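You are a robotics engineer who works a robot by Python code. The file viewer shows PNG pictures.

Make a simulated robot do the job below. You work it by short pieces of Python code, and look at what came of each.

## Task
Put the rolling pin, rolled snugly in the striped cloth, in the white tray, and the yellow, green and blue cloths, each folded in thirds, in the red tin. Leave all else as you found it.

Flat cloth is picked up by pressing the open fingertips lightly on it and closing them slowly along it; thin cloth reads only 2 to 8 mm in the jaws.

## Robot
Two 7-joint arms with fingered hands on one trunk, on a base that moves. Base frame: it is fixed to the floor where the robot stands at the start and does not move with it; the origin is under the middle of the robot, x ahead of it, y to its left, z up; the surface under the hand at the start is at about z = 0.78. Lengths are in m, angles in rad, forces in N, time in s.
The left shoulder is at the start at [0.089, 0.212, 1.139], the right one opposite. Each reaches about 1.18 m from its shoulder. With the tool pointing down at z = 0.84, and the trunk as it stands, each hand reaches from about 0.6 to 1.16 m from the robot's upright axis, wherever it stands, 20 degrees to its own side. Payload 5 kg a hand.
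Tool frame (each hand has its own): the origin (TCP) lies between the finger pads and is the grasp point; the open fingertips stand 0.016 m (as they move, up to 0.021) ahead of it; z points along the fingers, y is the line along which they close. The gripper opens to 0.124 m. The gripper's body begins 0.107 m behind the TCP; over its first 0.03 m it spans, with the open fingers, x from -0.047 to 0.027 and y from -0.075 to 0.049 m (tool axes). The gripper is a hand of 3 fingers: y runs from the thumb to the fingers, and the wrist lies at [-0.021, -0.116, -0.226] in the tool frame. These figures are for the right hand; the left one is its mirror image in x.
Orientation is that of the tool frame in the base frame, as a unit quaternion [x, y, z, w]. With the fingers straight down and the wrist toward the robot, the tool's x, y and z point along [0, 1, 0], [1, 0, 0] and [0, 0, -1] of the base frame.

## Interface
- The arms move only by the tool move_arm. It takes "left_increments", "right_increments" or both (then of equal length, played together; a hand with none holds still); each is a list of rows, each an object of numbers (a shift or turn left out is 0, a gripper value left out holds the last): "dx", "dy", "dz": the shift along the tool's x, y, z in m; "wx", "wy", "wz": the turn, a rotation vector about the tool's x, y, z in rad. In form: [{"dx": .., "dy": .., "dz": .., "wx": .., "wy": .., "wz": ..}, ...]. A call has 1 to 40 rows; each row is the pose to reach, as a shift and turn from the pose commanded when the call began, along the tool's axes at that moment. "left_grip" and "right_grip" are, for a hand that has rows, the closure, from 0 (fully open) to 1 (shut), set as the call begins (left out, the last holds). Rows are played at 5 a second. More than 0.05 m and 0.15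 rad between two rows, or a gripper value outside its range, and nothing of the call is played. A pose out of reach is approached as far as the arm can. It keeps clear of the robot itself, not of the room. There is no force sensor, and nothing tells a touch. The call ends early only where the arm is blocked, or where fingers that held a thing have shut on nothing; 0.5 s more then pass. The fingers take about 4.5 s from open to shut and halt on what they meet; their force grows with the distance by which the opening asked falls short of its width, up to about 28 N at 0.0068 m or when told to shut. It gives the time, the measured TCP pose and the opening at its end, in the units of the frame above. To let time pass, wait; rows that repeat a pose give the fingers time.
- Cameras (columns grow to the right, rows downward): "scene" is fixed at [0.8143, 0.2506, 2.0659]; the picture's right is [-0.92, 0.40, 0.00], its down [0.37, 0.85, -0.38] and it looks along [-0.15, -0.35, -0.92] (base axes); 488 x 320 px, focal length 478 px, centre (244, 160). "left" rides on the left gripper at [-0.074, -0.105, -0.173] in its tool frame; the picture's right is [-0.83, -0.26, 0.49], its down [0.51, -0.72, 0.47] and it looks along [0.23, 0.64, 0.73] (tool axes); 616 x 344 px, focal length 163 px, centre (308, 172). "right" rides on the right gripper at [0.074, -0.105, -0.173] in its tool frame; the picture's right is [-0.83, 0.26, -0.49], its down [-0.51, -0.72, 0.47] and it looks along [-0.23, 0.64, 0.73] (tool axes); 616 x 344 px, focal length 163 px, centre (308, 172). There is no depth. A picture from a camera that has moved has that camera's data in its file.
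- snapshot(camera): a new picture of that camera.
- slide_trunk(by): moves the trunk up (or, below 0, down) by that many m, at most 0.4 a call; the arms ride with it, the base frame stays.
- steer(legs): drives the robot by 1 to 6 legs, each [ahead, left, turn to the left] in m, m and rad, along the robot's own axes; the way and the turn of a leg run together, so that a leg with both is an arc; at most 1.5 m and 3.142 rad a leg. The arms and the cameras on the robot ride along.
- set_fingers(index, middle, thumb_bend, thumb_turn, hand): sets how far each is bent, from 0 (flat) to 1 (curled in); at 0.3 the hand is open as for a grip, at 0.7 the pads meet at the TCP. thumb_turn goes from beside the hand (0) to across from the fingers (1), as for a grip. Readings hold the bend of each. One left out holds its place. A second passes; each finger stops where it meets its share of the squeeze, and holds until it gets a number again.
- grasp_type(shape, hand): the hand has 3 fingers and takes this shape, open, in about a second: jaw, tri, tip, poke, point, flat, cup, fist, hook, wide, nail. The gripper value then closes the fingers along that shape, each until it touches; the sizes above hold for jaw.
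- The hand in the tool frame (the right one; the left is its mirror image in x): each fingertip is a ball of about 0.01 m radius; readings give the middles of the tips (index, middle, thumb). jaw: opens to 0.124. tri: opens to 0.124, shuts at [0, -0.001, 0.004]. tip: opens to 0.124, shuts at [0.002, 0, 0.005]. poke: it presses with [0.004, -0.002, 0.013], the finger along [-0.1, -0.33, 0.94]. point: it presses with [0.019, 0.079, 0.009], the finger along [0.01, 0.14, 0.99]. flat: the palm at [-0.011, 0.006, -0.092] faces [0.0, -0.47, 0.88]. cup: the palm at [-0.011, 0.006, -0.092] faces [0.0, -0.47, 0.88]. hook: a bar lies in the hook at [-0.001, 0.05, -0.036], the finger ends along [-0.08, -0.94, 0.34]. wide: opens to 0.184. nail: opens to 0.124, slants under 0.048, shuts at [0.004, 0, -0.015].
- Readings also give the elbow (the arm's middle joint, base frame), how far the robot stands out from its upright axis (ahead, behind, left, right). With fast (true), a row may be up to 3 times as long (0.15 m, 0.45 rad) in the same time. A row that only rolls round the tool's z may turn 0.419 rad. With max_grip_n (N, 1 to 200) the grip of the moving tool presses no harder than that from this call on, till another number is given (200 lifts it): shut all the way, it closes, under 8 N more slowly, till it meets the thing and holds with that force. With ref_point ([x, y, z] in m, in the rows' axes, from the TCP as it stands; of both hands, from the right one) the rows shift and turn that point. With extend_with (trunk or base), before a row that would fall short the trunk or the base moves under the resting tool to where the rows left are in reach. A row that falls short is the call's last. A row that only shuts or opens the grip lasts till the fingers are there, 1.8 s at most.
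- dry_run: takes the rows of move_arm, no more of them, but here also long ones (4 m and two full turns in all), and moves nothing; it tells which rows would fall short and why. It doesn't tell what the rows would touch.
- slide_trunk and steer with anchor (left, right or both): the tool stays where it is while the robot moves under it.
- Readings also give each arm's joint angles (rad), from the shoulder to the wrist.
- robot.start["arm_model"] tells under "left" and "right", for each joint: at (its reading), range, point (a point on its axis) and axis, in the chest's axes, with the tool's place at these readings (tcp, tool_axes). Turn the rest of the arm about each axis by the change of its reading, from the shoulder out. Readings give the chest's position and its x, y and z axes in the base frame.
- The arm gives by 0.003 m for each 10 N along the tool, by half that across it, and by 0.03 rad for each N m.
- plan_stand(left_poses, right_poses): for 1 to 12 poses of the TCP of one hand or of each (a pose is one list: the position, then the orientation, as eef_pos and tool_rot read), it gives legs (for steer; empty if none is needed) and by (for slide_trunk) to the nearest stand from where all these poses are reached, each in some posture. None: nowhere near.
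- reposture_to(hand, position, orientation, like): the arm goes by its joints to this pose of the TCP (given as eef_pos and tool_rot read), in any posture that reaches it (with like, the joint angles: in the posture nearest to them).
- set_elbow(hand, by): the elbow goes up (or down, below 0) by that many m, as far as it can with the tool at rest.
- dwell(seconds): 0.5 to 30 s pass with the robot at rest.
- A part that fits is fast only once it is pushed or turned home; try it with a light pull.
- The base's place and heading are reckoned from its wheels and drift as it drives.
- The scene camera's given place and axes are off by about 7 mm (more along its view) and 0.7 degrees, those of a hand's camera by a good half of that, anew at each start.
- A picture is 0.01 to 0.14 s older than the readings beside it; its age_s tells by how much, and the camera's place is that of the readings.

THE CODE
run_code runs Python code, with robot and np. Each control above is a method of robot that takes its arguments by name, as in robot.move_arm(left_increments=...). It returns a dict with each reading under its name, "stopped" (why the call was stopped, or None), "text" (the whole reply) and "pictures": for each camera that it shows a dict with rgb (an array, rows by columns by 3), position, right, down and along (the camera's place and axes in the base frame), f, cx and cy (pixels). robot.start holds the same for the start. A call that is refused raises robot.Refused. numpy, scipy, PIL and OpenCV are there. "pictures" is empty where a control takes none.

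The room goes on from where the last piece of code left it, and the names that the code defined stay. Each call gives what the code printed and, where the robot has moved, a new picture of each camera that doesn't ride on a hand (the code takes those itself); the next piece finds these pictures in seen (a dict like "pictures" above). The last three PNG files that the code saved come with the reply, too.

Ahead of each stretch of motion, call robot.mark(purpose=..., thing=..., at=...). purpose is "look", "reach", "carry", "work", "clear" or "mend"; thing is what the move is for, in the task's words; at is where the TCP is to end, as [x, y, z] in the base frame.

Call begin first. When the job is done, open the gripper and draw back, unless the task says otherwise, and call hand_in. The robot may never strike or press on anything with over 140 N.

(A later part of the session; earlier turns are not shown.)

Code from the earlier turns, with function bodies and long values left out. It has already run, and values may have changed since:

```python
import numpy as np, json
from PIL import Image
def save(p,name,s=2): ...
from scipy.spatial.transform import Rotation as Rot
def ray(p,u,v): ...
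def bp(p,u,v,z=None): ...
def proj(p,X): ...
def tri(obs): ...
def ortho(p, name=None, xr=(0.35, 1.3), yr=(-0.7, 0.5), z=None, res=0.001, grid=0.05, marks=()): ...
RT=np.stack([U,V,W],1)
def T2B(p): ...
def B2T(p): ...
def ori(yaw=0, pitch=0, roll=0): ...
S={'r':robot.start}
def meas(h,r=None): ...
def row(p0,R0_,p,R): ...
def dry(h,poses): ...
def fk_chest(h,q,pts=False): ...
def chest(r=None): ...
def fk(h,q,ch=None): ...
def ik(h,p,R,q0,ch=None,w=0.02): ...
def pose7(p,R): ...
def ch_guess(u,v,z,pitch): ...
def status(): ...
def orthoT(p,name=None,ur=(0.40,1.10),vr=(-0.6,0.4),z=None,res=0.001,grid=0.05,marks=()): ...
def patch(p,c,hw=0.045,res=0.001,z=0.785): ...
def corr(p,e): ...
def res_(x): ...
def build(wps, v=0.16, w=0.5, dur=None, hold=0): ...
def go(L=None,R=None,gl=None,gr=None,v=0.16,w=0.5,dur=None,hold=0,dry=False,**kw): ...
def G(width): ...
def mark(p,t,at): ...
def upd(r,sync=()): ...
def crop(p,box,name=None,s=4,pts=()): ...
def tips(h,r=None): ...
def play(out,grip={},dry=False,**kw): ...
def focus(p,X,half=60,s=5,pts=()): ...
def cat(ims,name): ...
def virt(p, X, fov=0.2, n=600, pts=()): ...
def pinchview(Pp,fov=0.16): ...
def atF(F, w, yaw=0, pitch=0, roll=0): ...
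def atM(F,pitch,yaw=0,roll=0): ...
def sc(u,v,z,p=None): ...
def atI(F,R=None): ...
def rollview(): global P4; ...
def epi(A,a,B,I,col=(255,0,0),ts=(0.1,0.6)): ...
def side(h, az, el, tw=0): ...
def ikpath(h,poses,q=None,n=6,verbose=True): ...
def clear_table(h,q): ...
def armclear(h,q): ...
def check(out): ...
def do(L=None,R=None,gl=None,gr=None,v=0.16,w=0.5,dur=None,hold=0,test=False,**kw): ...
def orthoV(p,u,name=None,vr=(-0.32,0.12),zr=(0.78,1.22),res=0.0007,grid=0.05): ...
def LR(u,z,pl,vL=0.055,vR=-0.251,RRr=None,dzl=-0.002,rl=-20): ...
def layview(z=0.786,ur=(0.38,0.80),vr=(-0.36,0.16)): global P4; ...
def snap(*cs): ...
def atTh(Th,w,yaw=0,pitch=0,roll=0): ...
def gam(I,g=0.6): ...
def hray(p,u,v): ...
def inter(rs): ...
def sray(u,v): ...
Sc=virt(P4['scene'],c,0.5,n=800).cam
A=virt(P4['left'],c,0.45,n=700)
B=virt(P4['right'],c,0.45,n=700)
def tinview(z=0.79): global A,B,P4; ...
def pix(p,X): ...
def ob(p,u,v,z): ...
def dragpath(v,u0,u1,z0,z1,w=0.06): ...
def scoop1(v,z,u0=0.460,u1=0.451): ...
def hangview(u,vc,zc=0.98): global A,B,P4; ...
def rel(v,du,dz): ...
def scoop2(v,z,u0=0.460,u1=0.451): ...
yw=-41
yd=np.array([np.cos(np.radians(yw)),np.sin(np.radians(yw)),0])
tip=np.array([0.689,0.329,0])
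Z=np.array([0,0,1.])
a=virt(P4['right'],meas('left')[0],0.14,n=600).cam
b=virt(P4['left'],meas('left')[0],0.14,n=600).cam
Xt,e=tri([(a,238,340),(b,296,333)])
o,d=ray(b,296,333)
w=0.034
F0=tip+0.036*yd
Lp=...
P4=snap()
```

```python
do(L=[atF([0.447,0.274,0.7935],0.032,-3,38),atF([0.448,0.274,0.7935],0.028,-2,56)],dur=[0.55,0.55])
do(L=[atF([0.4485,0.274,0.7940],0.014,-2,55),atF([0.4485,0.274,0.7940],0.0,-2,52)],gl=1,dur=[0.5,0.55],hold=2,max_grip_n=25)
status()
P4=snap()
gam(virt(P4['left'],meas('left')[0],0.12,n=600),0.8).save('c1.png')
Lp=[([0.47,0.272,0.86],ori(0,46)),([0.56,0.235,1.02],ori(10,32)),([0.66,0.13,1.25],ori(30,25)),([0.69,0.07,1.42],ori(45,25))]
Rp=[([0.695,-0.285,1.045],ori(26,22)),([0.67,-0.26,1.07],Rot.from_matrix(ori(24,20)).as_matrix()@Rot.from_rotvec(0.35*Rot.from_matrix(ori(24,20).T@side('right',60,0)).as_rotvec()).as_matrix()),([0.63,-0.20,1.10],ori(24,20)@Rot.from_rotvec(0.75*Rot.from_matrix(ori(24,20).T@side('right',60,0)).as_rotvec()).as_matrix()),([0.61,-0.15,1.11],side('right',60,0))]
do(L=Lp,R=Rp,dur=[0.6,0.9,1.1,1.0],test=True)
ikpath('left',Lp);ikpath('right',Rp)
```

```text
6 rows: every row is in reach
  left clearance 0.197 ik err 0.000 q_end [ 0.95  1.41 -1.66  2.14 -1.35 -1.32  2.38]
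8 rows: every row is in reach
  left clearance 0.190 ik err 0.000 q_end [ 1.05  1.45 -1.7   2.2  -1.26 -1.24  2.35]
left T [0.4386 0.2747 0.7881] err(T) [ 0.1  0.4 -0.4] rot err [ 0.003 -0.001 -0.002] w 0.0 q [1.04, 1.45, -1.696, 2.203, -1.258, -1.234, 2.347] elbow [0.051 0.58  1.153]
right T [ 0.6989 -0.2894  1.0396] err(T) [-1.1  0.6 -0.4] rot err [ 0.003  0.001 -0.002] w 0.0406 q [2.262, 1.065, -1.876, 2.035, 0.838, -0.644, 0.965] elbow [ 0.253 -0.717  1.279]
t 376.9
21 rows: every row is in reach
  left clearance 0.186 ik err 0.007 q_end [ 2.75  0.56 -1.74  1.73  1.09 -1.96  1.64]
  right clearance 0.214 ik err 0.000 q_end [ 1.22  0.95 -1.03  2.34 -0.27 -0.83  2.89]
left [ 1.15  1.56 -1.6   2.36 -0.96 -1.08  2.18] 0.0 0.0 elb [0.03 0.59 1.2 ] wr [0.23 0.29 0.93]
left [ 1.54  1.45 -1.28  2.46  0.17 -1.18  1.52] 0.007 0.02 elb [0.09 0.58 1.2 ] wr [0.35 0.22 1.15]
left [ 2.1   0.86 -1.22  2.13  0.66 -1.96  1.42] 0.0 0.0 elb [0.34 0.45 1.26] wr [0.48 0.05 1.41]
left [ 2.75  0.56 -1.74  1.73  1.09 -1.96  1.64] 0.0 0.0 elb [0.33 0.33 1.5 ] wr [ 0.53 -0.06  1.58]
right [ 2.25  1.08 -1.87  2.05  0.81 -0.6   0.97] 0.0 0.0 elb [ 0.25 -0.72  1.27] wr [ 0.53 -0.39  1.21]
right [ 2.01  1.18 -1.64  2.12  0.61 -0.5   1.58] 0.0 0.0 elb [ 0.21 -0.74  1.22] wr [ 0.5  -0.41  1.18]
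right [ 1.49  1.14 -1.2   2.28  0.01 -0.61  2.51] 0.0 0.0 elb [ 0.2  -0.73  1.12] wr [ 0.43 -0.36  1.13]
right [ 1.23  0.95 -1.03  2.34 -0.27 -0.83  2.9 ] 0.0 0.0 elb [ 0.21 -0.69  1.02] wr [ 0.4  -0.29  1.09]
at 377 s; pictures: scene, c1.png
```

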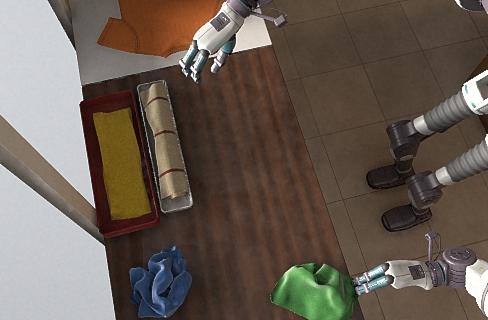

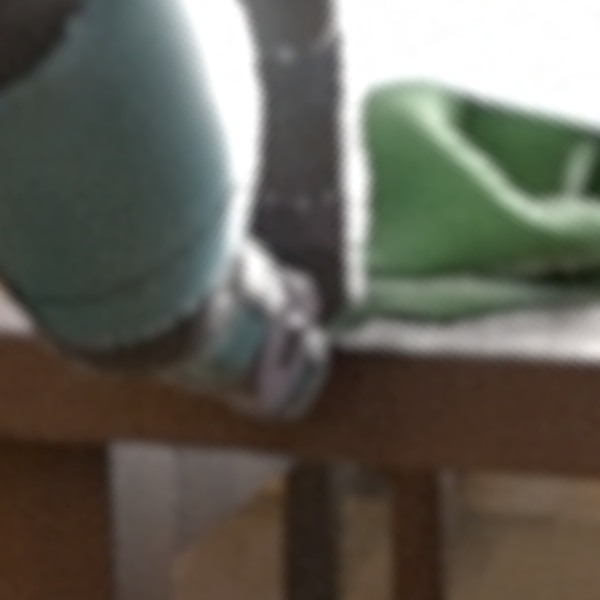

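```python
mark('work','green cloth',[0.69,0.07,1.42])
do(L=Lp[:1],R=Rp[:1],dur=[0.6])
P4=snap()
gam(virt(P4['left'],meas('left')[0],0.2,n=600),0.8).save('c1.png')
```

```text
3 rows: every row is in reach
  left clearance 0.185 ik err 0.000 q_end [ 1.15  1.56 -1.6   2.36 -0.96 -1.08  2.18]
  right clearance 0.358 ik err 0.000 q_end [ 2.25  1.08 -1.87  2.05  0.81 -0.6   0.97]
at 379 s; pictures: scene, c1.png
```

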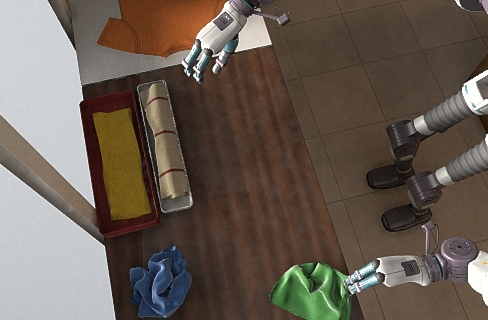

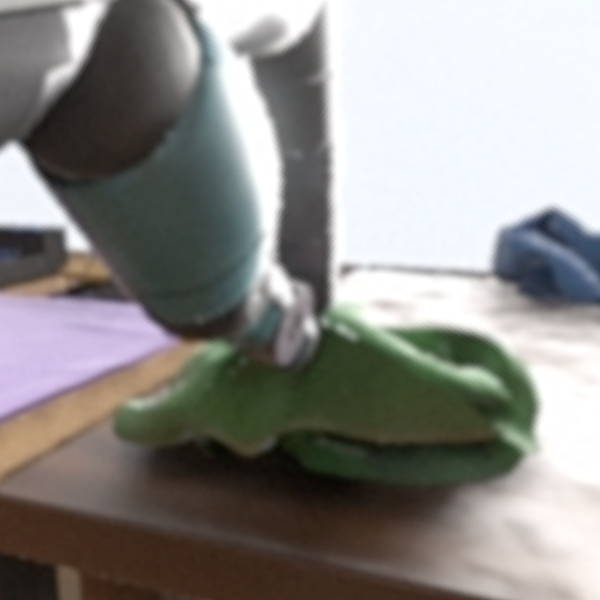

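```python
do(L=Lp[1:],R=Rp[1:],dur=[0.9,1.1,1.0])
status()
def coneview(c,fov=0.6):
    global P4,A,B,Sc
    P4=snap();c=T2B(c)
    A=virt(P4['left'],c,fov,n=700);B=virt(P4['right'],c,fov,n=700);Sc=virt(P4['scene'],c,fov,n=700)
    cat([gam(A,0.8),gam(B,0.7)],'c1.png');gam(Sc,0.8).save('c2.png')
    print('cams',np.round(B2T(P4['left']['position']),3),np.round(B2T(P4['right']['position']),3))
coneview([0.69,0.07,1.17])
```

```text
17 rows: every row is in reach
  left clearance 0.194 ik err 0.008 q_end [ 2.75  0.56 -1.74  1.73  1.09 -1.96  1.64]
  right clearance 0.214 ik err 0.000 q_end [ 1.22  0.95 -1.03  2.34 -0.27 -0.83  2.89]
left T [0.6933 0.0714 1.4176] err(T) [ 3.3  1.4 -2.4] rot err [0.004 0.001 0.004] w 0.0 q [2.67, 0.569, -1.646, 1.721, 1.023, -2.009, 1.6] elbow [0.349 0.336 1.478]
right T [ 0.6094 -0.1498  1.1101] err(T) [-0.6  0.2  0.1] rot err [ 0.004 -0.001 -0.001] w 0.0406 q [1.082, 0.888, -0.86, 2.342, -0.206, -0.796, 2.74] elbow [ 0.197 -0.669  0.982]
t 383.0
cams [ 0.625 -0.096  1.529] [ 0.432 -0.249  1.181]
at 384 s; pictures: scene, c1.png, c2.png
```

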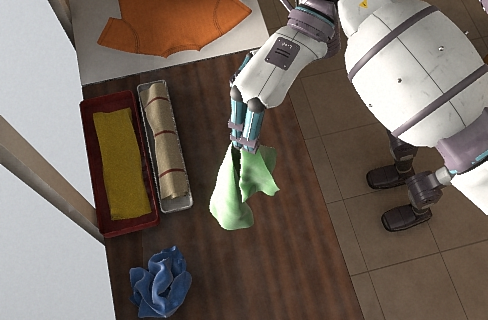

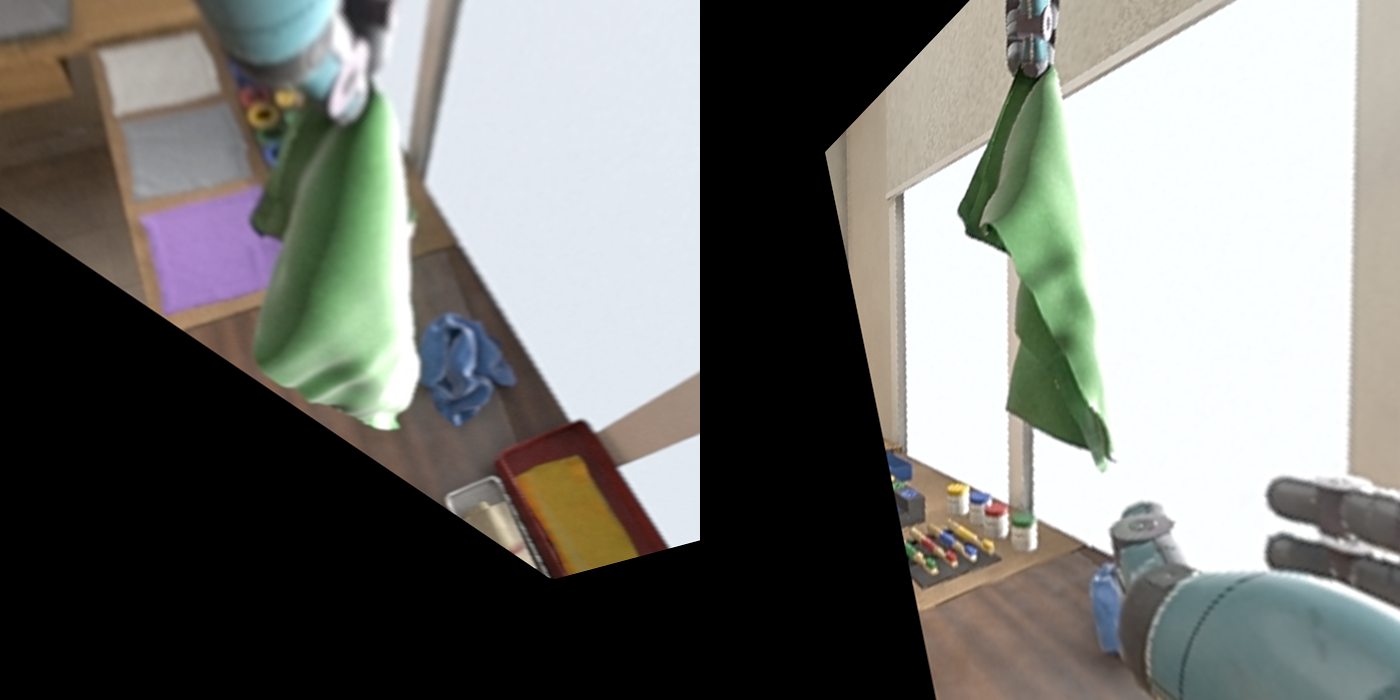

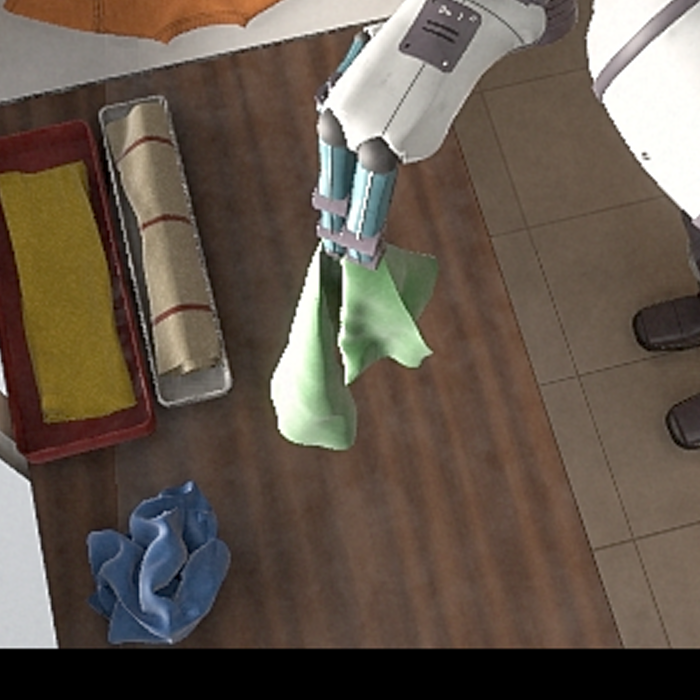

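```python
c=T2B([0.68,0.08,1.33])
cat([gam(virt(P4['left'],c,0.25,n=700),0.7),gam(virt(P4['right'],c,0.25,n=700),0.6)],'c1.png')
cat([gam(virt(P4['scene'],c,0.25,n=700),0.9),gam(virt(P4['right'],T2B([0.69,0.07,1.17]),0.25,n=700),0.6)],'c2.png')
print(S['r']['left_fingertips'],S['r']['left_bend'])
```

```text
[[-0.003, 0.0101, 0.0057], [0.0163, 0.0018, 0.0052], [0.0008, -0.0079, 0.0037]] [0.67, 0.71, 0.7, 1.0]
at 384 s; pictures: c1.png, c2.png
```

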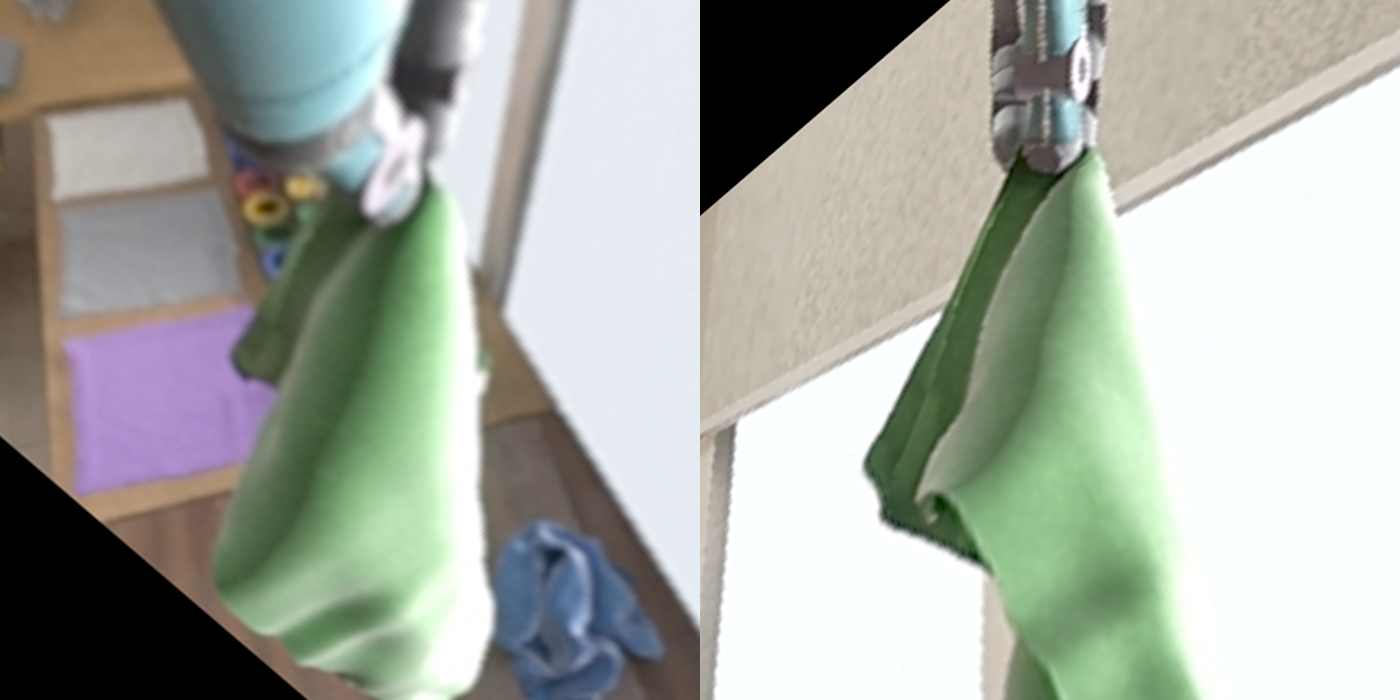

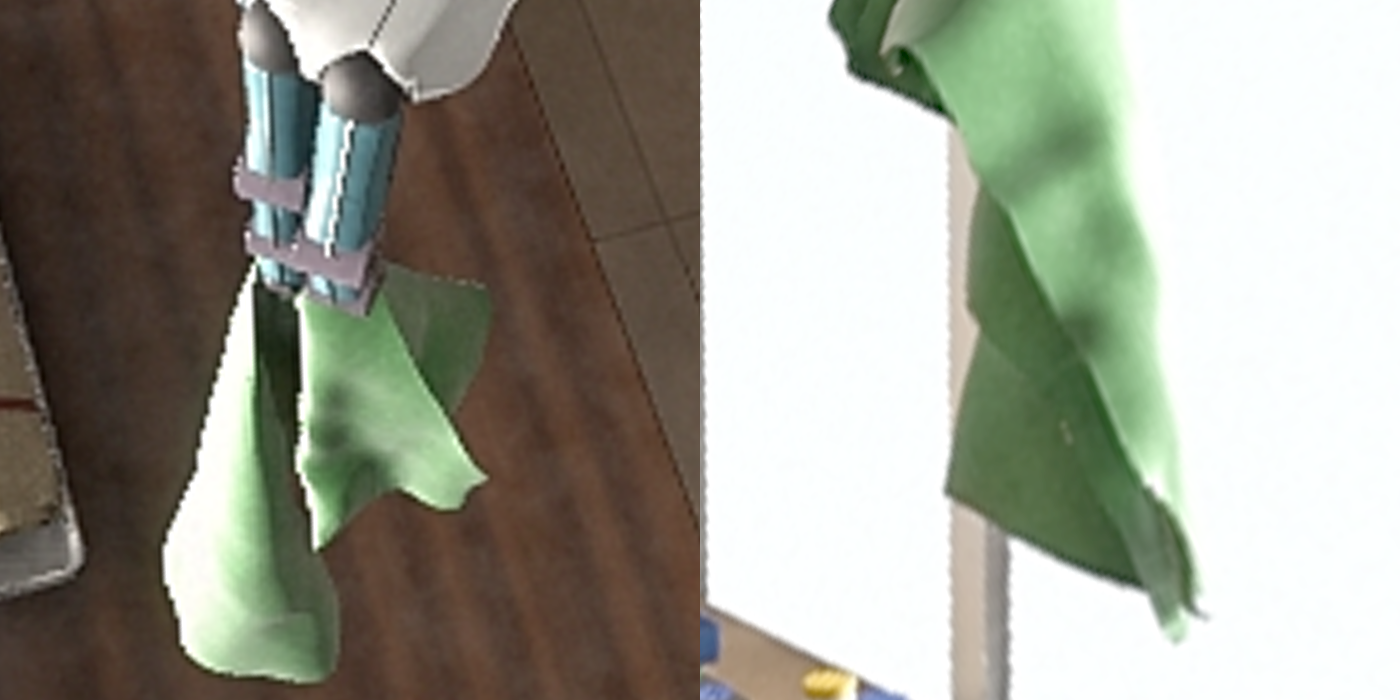

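```python
l1=virt(P4['left'],c,0.25,n=700).cam;r1=virt(P4['right'],c,0.25,n=700).cam;s1=virt(P4['scene'],c,0.25,n=700).cam;r2=virt(P4['right'],T2B([0.69,0.07,1.17]),0.25,n=700).cam
def T3(nm,obs):
    X,e=tri(obs);print(nm,np.round(B2T(X),3),np.round(e,4));return X
T3('a',[(r1,165,465),(s1,488,480),(l1,232,355)])
T3('b',[(r1,222,495),(s1,490,290),(l1,215,570)])
T3('c',[(r2,248,492),(s1,318,548),(l1,488,372)])
T3('c2',[(r2,248,492),(s1,318,548)])
T3('c3',[(r2,248,492),(l1,488,372)])
T3('d',[(r2,478,640),(A.cam,372,428)])
T3('e',[(r2,505,615),(A.cam,397,428)])
def ray_pts(cam,u,v,zs=None,ds=None):
    o,d=ray(cam,u,v);return [o+d*t for t in ds]
ptsC=ray_pts(r2,248,492,ds=np.arange(0.34,0.52,0.02));ptsD=ray_pts(r2,478,640,ds=np.arange(0.34,0.52,0.02))
print(np.round([B2T(p) for p in ptsC],3));print(np.round([B2T(p) for p in ptsD],3))
cc=T2B([0.70,0.07,1.12])
cat([gam(virt(P4['scene'],cc,0.3,n=700,pts=ptsC+ptsD),1.2),gam(virt(P4['left'],cc,0.3,n=700,pts=ptsC+ptsD),1.2)],'c1.png')
gam(virt(P4['right'],T2B([0.70,0.04,1.10]),0.12,n=700),0.7).save('c2.png')
```

```text
a [0.64  0.129 1.29 ] [0.0046 0.0019 0.0028]
b [0.613 0.047 1.262] [0.0032 0.0023 0.0034]
c [0.726 0.131 1.164] [0.0632 0.0414 0.0739]
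c2 [0.682 0.093 1.119] [0.0169 0.0169]
c3 [0.816 0.262 1.084] [0.0336 0.0336]
d [0.699 0.021 1.075] [0.0047 0.0047]
e [0.716 0.016 1.081] [0.0023 0.0023]
[[0.62  0.03  1.13 ]
 [0.631 0.047 1.127]
 [0.642 0.063 1.125]
 [0.653 0.08  1.122]
 [0.664 0.096 1.119]
 [0.675 0.112 1.116]
 [0.686 0.129 1.113]
 [0.697 0.145 1.11 ]
 [0.708 0.162 1.107]]
[[ 0.665 -0.019  1.09 ]
 [ 0.679 -0.005  1.084]
 [ 0.693  0.008  1.079]
 [ 0.706  0.022  1.073]
 [ 0.72   0.035  1.068]
 [ 0.734  0.049  1.063]
 [ 0.747  0.062  1.057]
 [ 0.761  0.076  1.052]
 [ 0.775  0.089  1.046]]
at 384 s; pictures: c1.png, c2.png
```

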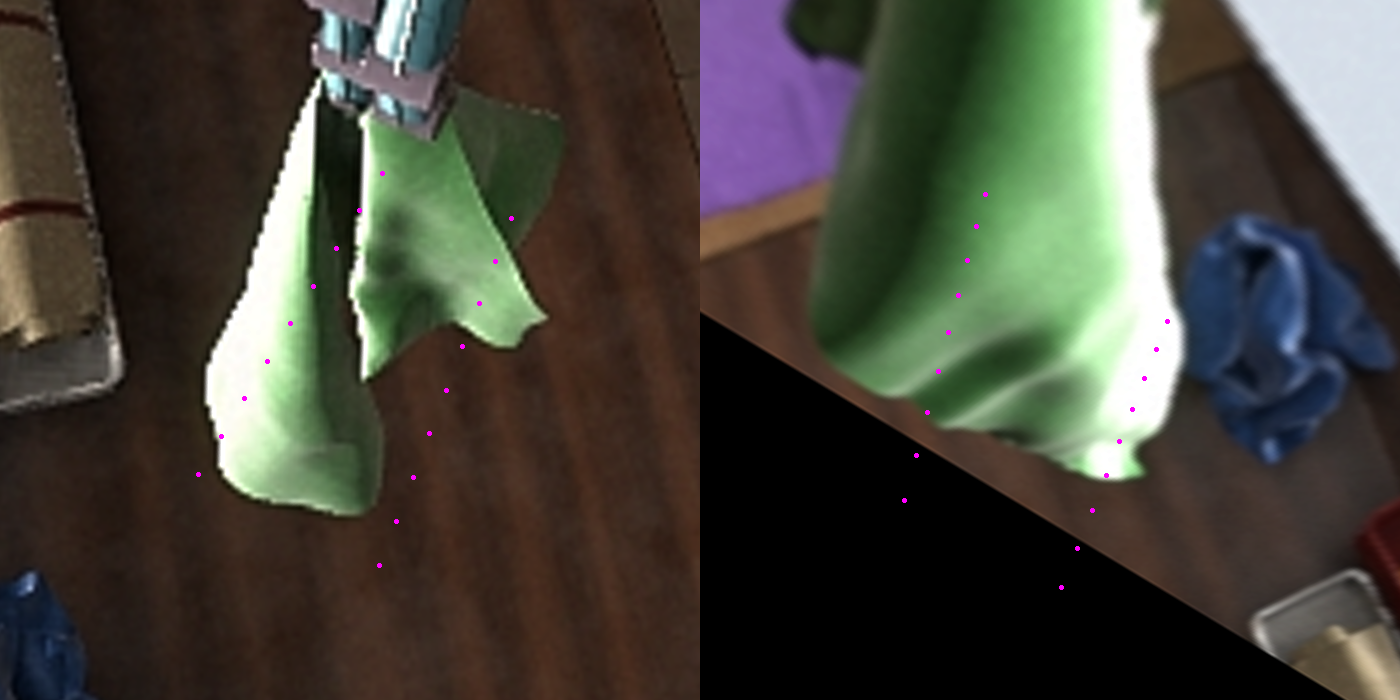

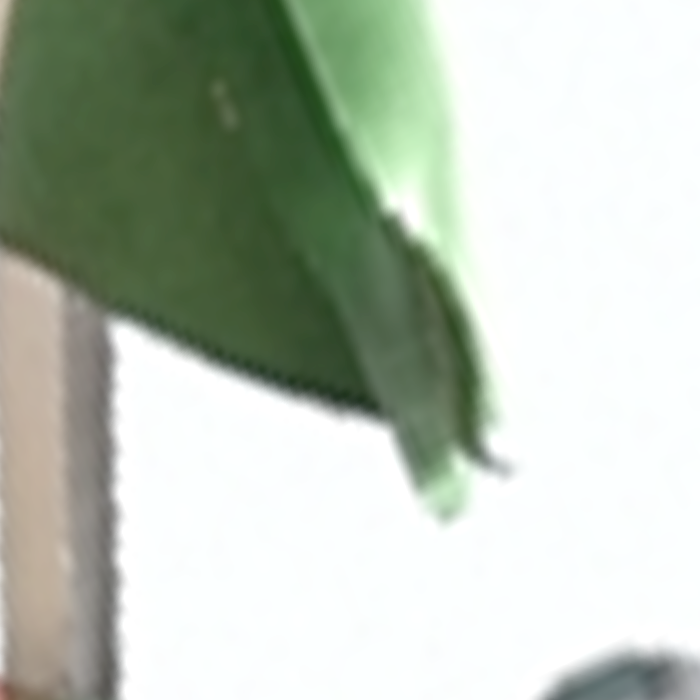

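```python
Rg=side('right',55,38);zg=RT.T@Rg[:,2]
tgt=np.array([0.708,0.019,1.104])
Rp=[([0.645,-0.085,1.065],side('right',57,20)),(tgt-0.065*zg,Rg)]
do(R=Rp,dur=[0.7,0.7],test=True)
q=ikpath('right',Rp+[(tgt,Rg),([0.70,-0.02,1.20],side('right',65,-10)),([0.69,-0.08,1.33],side('right',70,-55)),([0.69,-0.13,1.42],ori(-20,25,-5))])
mark('reach','green cloth',tgt)
do(R=Rp,gr=G(0.046),dur=[0.7,0.7])
status()
P4=snap();cc=T2B(tgt)
A=virt(P4['left'],cc,0.2,n=600,pts=tips('right'));B=virt(P4['right'],cc,0.2,n=600,pts=[T2B(tgt+RT.T@Rg@np.array(t)) for t in S['r']['right_fingertips']]+[cc])
cat([gam(A,1.0),gam(B,0.7)],'c1.png')
```

```text
7 rows: every row is in reach
  right clearance 0.033 ik err 0.000 q_end [ 0.55 -0.35 -0.19  1.8  -0.84  0.2   2.55]
right [ 0.74  0.41 -0.64  2.08 -0.81 -0.5   2.95] 0.0 0.0 elb [ 0.14 -0.48  0.81] wr [ 0.44 -0.19  0.97]
right [ 0.55 -0.35 -0.19  1.8  -0.85  0.2   2.55] 0.0 0.0 elb [ 0.07 -0.14  0.79] wr [ 0.49 -0.09  0.91]
right [ 0.65 -0.35 -0.26  1.74 -0.35  0.1   2.05] 0.0 0.0 elb [ 0.11 -0.14  0.8 ] wr [ 0.52 -0.05  0.95]
right [ 1.17  0.24 -0.52  2.1   0.27 -1.12  1.83] 0.0 0.0 elb [ 0.32 -0.41  0.89] wr [ 0.5  -0.18  1.22]
right [ 1.81  0.3  -0.6   1.85  0.76 -1.89  1.47] 0.0 0.0 elb [ 0.45 -0.44  1.15] wr [ 0.53 -0.18  1.5 ]
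right [ 2.47  0.4  -1.34  1.71  0.87 -1.96  1.32] 0.0 0.0 elb [ 0.41 -0.47  1.43] wr [ 0.5  -0.06  1.58]
7 rows: every row is in reach
  right clearance 0.033 ik err 0.000 q_end [ 0.55 -0.35 -0.19  1.8  -0.84  0.2   2.55]
left T [0.6938 0.071  1.4179] err(T) [ 3.8  1.  -2.1] rot err [0.004 0.001 0.004] w 0.0 q [2.669, 0.567, -1.646, 1.721, 1.021, -2.007, 1.6] elbow [0.35  0.335 1.479]
right T [ 0.6778 -0.022   1.0638] err(T) [-0.8  0.9 -0.2] rot err [-0.    -0.001  0.007] w 0.0462 q [0.534, -0.407, -0.145, 1.796, -1.047, 0.243, 2.714] elbow [ 0.06  -0.119  0.801]
t 389.0
at 390 s; pictures: scene, c1.png
```

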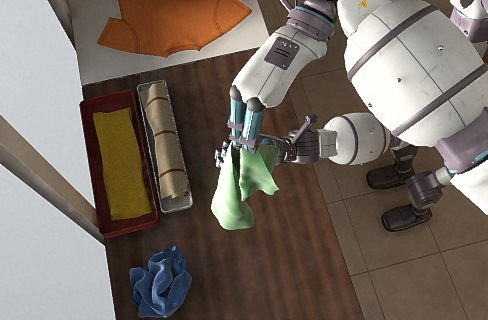

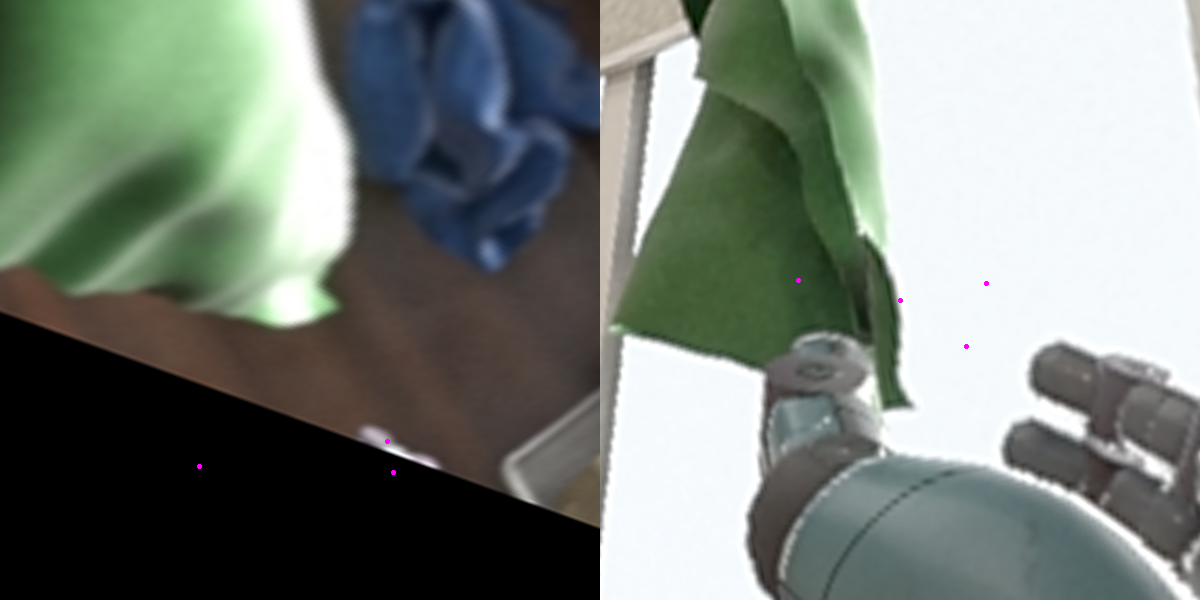

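```python
status()
```

```text
left T [0.6938 0.071  1.4179] err(T) [ 3.8  1.  -2.1] rot err [0.004 0.001 0.004] w 0.0 q [2.669, 0.567, -1.646, 1.721, 1.021, -2.007, 1.6] elbow [0.35  0.335 1.479]
right T [ 0.6778 -0.022   1.0638] err(T) [-0.8  0.9 -0.2] rot err [-0.    -0.001  0.007] w 0.0462 q [0.534, -0.407, -0.145, 1.796, -1.047, 0.243, 2.714] elbow [ 0.06  -0.119  0.801]
t 389.0
at 390 s; pictures: none, as the robot has not moved
```

```python
coneview([0.70,0.04,1.22],0.6)
Image.fromarray(P4['scene']['rgb']).resize((1464,960),Image.BICUBIC).save('o1.png')
print(tgt, np.round(RT.T@Rg,2))
```

```text
cams [ 0.625 -0.096  1.529] [ 0.488 -0.11   1.013]
[0.708 0.019 1.104] [[-0.35  0.82  0.45]
 [-0.5  -0.57  0.65]
 [ 0.79  0.    0.62]]
at 390 s; pictures: c1.png, c2.png, o1.png
```

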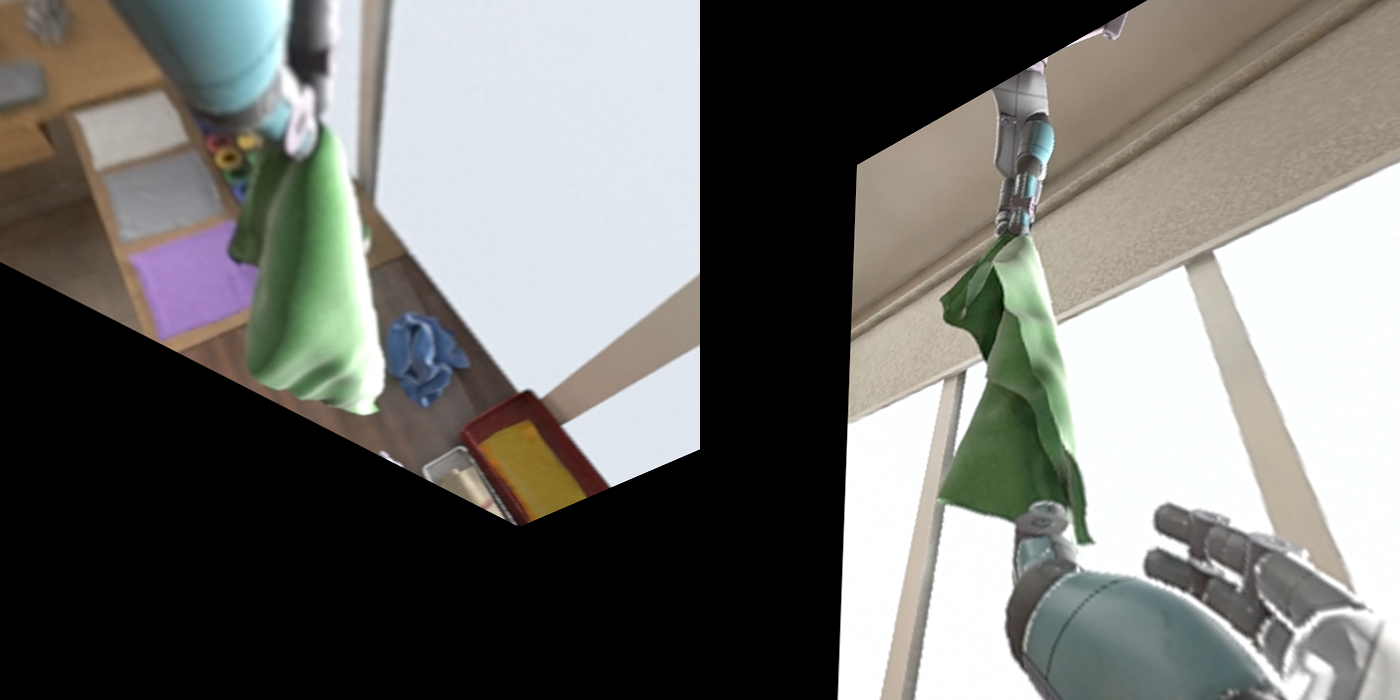

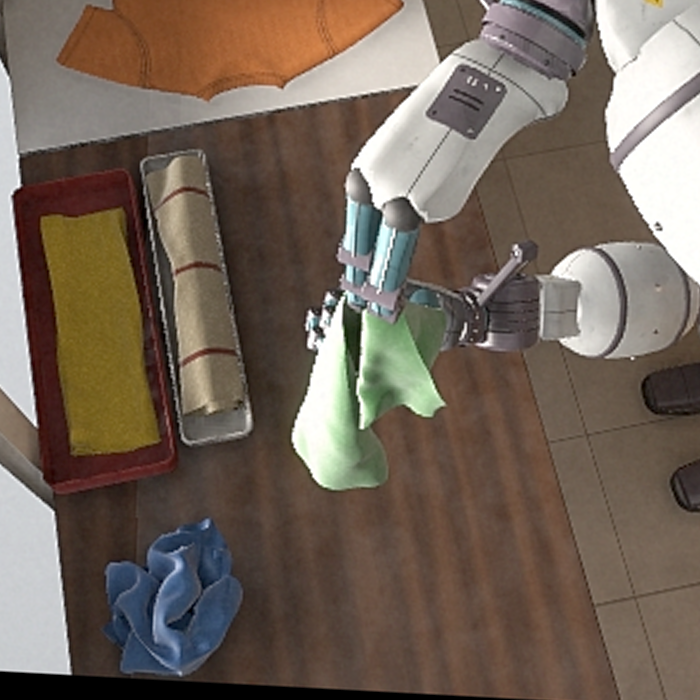

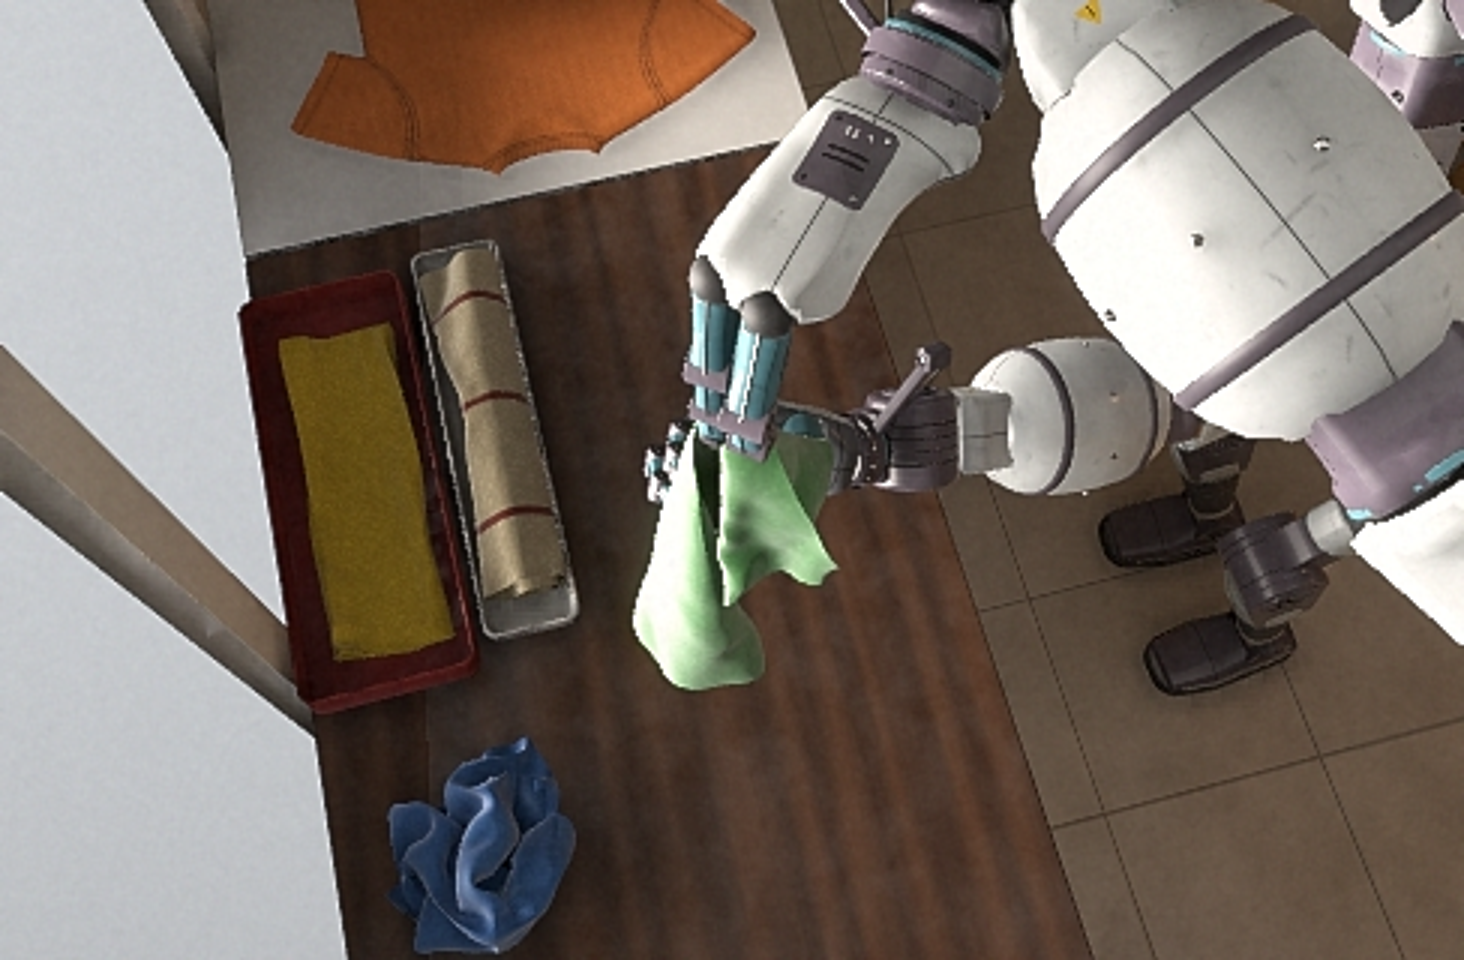

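```python
do(R=[(tgt,Rg)],test=True)
def tipsat(p,R,w,h='right'):
    s=1 if h=='right' else -1
    return [T2B(p)+R@np.array(x) for x in ([s*0.008,w/2+0.0105,0.005],[-s*0.016,w/2+0.0105,0.005],[0,-w/2-0.0105,0.004])]
pts=tipsat(tgt,Rg,0.046)+tipsat(tgt,Rg,0.0)
cat([gam(virt(P4['right'],T2B(tgt),0.16,n=700,pts=pts),0.7),gam(virt(P4['left'],T2B(tgt),0.25,n=700,pts=pts),1.2)],'c1.png')
```

```text
3 rows: every row is in reach
  right clearance 0.035 ik err 0.000 q_end [ 0.65 -0.35 -0.26  1.74 -0.35  0.1   2.05]
at 390 s; pictures: scene, c1.png
```

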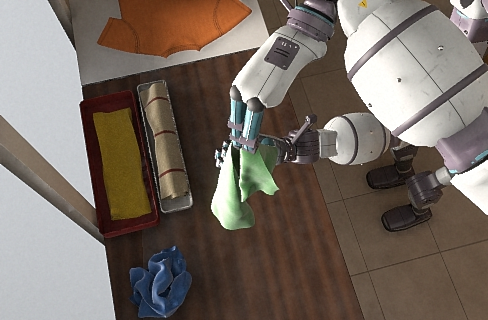

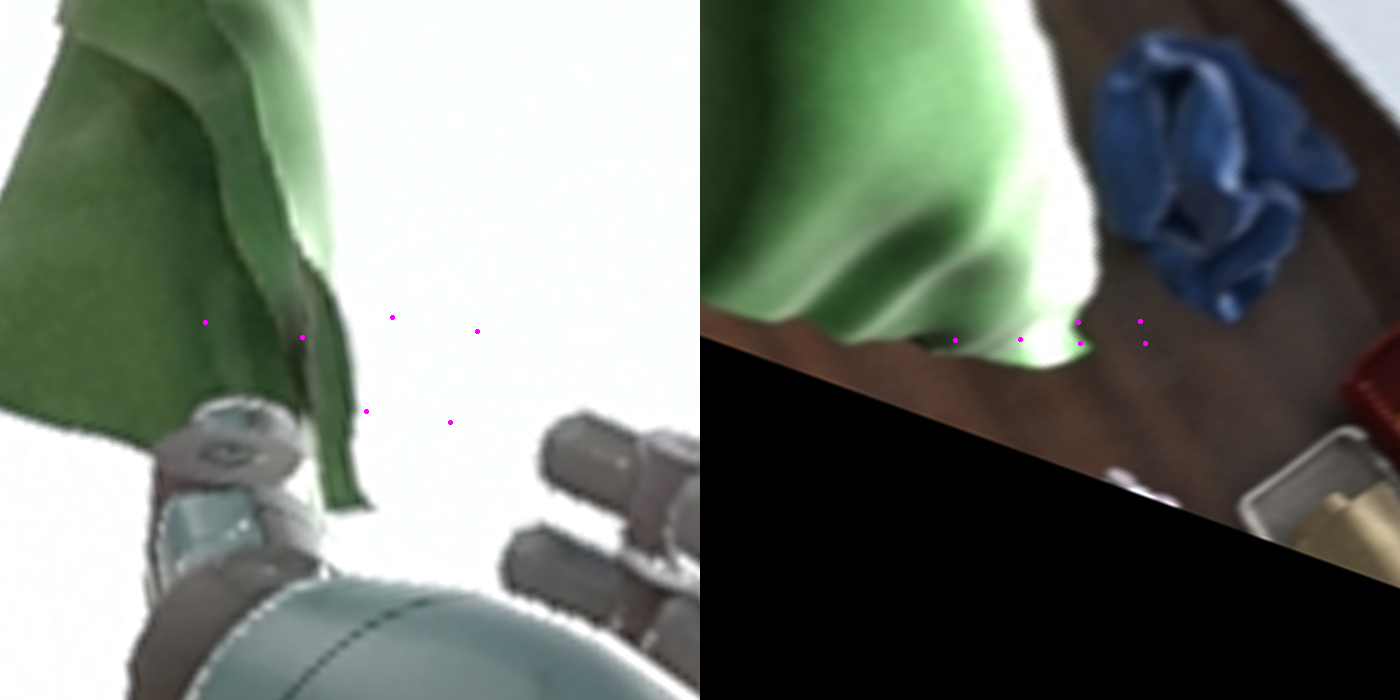

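```python
mark('reach','green cloth',tgt)
do(R=[(tgt,Rg)],dur=[0.8]);status()
P4=snap()
pts=tipsat(tgt,Rg,0.0)
cat([gam(virt(P4['right'],T2B(tgt),0.16,n=700,pts=pts),0.7),gam(virt(P4['left'],T2B(tgt),0.25,n=700,pts=pts),1.2)],'c1.png')
```

```text
4 rows: every row is in reach
  right clearance 0.034 ik err 0.000 q_end [ 0.65 -0.35 -0.26  1.74 -0.36  0.1   2.05]
left T [0.6937 0.0711 1.4181] err(T) [ 3.7  1.1 -1.9] rot err [0.004 0.001 0.004] w 0.0 q [2.67, 0.567, -1.646, 1.719, 1.021, -2.009, 1.6] elbow [0.349 0.335 1.478]
right T [0.7077 0.0197 1.104 ] err(T) [-0.3  0.7  0. ] rot err [-0.002  0.002  0.007] w 0.0462 q [0.639, -0.405, -0.218, 1.737, -0.822, 0.129, 2.484] elbow [ 0.103 -0.119  0.809]
t 391.8
at 392 s; pictures: scene, c1.png
```

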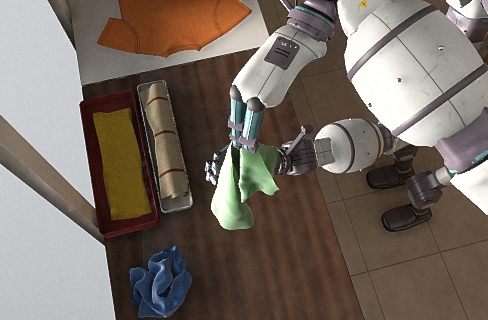

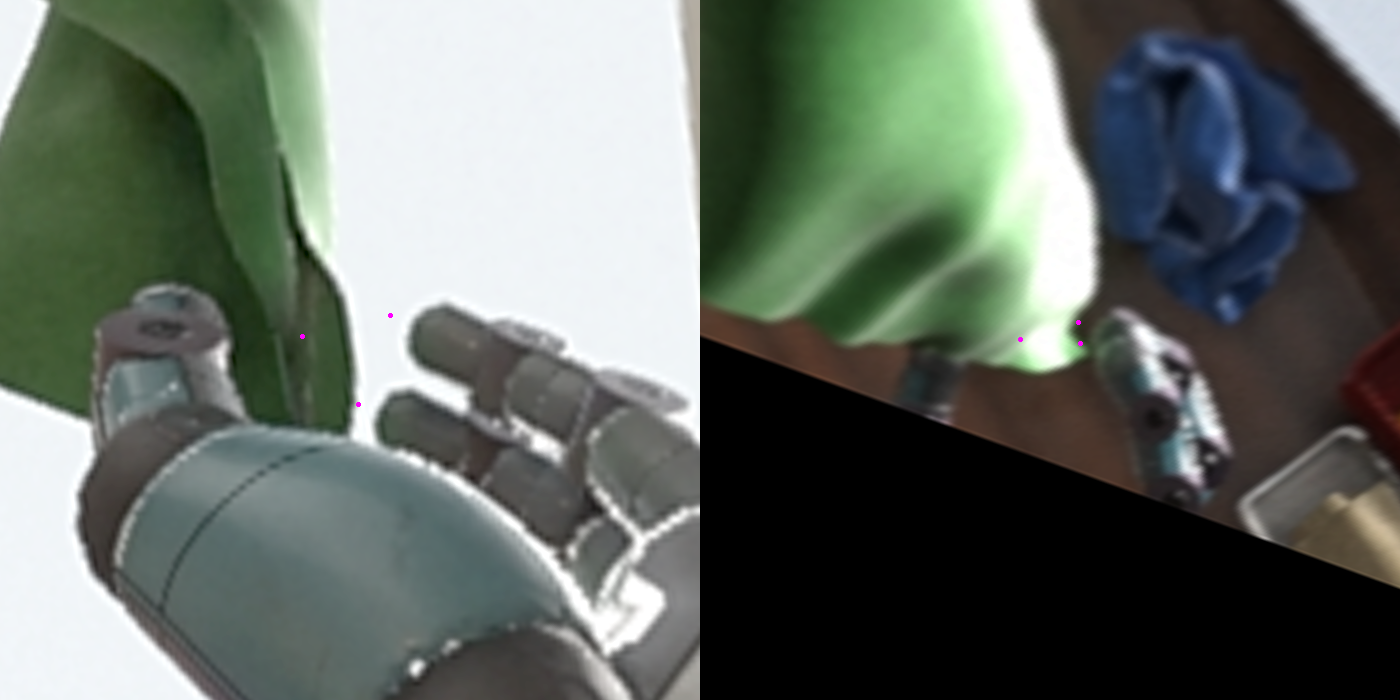

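```python
do(R=[(tgt,Rg)],dur=[0.4],gr=1,hold=5,max_grip_n=25);status()
P4=snap()
cat([gam(virt(P4['right'],T2B(tgt),0.16,n=700),0.7),gam(virt(P4['left'],T2B(tgt),0.25,n=700),1.2)],'c1.png')
```

```text
7 rows: every row is in reach
  right clearance 0.044 ik err 0.000 q_end [ 0.65 -0.35 -0.26  1.74 -0.35  0.1   2.05]
left T [0.6937 0.0712 1.418 ] err(T) [ 3.7  1.2 -2. ] rot err [0.004 0.001 0.004] w 0.0 q [2.67, 0.567, -1.646, 1.719, 1.021, -2.009, 1.6] elbow [0.349 0.335 1.478]
right T [0.7076 0.0198 1.104 ] err(T) [-0.4  0.8  0. ] rot err [0.    0.002 0.006] w 0.0 q [0.639, -0.405, -0.218, 1.737, -0.822, 0.129, 2.484] elbow [ 0.103 -0.119  0.809]
t 395.8
at 396 s; pictures: scene, c1.png
```

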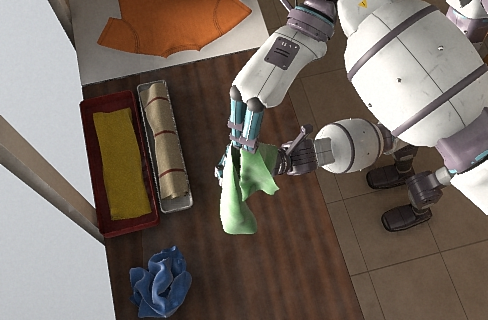

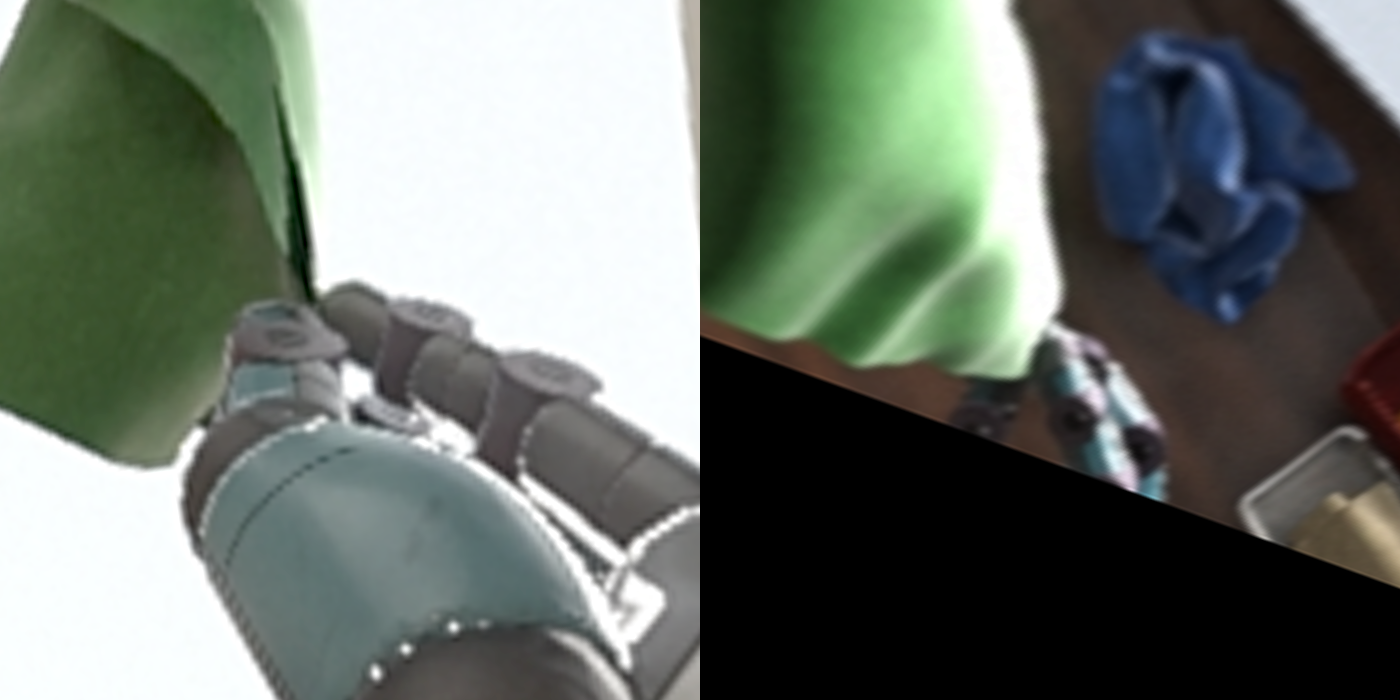

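```python
Lp=[([0.70,0.18,1.37],ori(25,28)),([0.70,0.24,1.26],ori(0,35))]
Rp=[([0.70,0.0,1.15],side('right',58,18)),([0.70,-0.035,1.24],side('right',65,-15))]
do(L=Lp,R=Rp,test=True)
qL=ikpath('left',Lp+[([0.66,0.20,1.19],side('left',-35,-30)),([0.61,0.08,1.13],side('left',-55,0))])
qR=ikpath('right',Rp+[([0.69,-0.08,1.33],side('right',70,-55)),([0.69,-0.13,1.42],ori(-20,25,-5))])
print(robot.start['arm_model']['left'])
```

```text
10 rows: every row is in reach
  left clearance 0.493 ik err 0.000 q_end [ 2.48  1.29 -1.73  2.11  0.76 -0.95  1.12]
  right clearance 0.051 ik err 0.000 q_end [ 1.38  0.41 -0.66  2.1   0.39 -1.2   1.98]
left [ 2.64  0.93 -1.67  1.96  0.91 -1.6   1.35] 0.0 0.0 elb [0.27 0.47 1.41] wr [0.5  0.11 1.51]
left [ 2.48  1.29 -1.72  2.11  0.76 -0.95  1.11] 0.0 0.0 elb [0.16 0.56 1.3 ] wr [0.48 0.26 1.38]
left [ 2.24  1.34 -1.66  2.3   0.58 -1.14  2.55] 0.0 0.0 elb [0.15 0.57 1.26] wr [0.42 0.22 1.28]
left [ 0.92  1.19 -0.65  2.37 -0.22 -0.68  2.95] 0.0 0.0 elb [0.11 0.55 1.07] wr [0.39 0.2  1.11]
right [ 0.89  0.13 -0.57  2.   -0.41 -0.56  2.4 ] 0.0 0.0 elb [ 0.22 -0.36  0.81] wr [ 0.49 -0.11  1.06]
right [ 1.42  0.45 -0.7   2.1   0.4  -1.18  2.04] 0.0 0.0 elb [ 0.37 -0.5   1.  ] wr [ 0.5  -0.19  1.28]
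right [ 1.93  0.44 -0.79  1.85  0.92 -1.75  1.6 ] 0.0 0.0 elb [ 0.44 -0.5   1.21] wr [ 0.53 -0.18  1.5 ]
right [ 2.47  0.4  -1.34  1.71  0.87 -1.96  1.32] 0.0 0.0 elb [ 0.41 -0.47  1.43] wr [ 0.5  -0.06  1.58]
{'at': [1.50168, 0.53896, -0.56584, 1.77727, 0.61139, -1.7003, 0.59498], 'range': [[-1.15192, 2.96706], [-0.40143, 2.56563], [-2.56563, 2.56563], [0.03491, 2.51327], [-2.86234, 2.86234], [-2.00713, 2.00713], [-3.00197, 3.00197]], 'point': [[0.02, 0.1279, 0.0], [0.02, 0.2117, 0.0], [0.1429, 0.2854, -0.0085], [0.4415, 0.4407, 0.0012], [0.4953, 0.3769, 0.1208], [0.5404, 0.2101, 0.3664], [0.5922, 0.2095, 0.3478]], 'axis': [[0.0, -1.0, 0.0], [0.069, 0.0, 0.9976], [-0.8562, -0.5132, 0.0592], [0.3952, -0.7245, -0.5647], [-0.1502, 0.5555, -0.8178], [-0.1966, -0.8275, -0.526], [-0.9414, 0.0094, 0.3371]], 'slides': [False, False, False, False, False, False, False], 'tcp': [0.7608, 0.1864, 0.2415], 'tool_axes': [[0.0093, 1.0, -0.002], [0.8358, -0.0066, 0.549], [0.549, -0.0068, -0.8358]]}
at 397 s; pictures: scene
```

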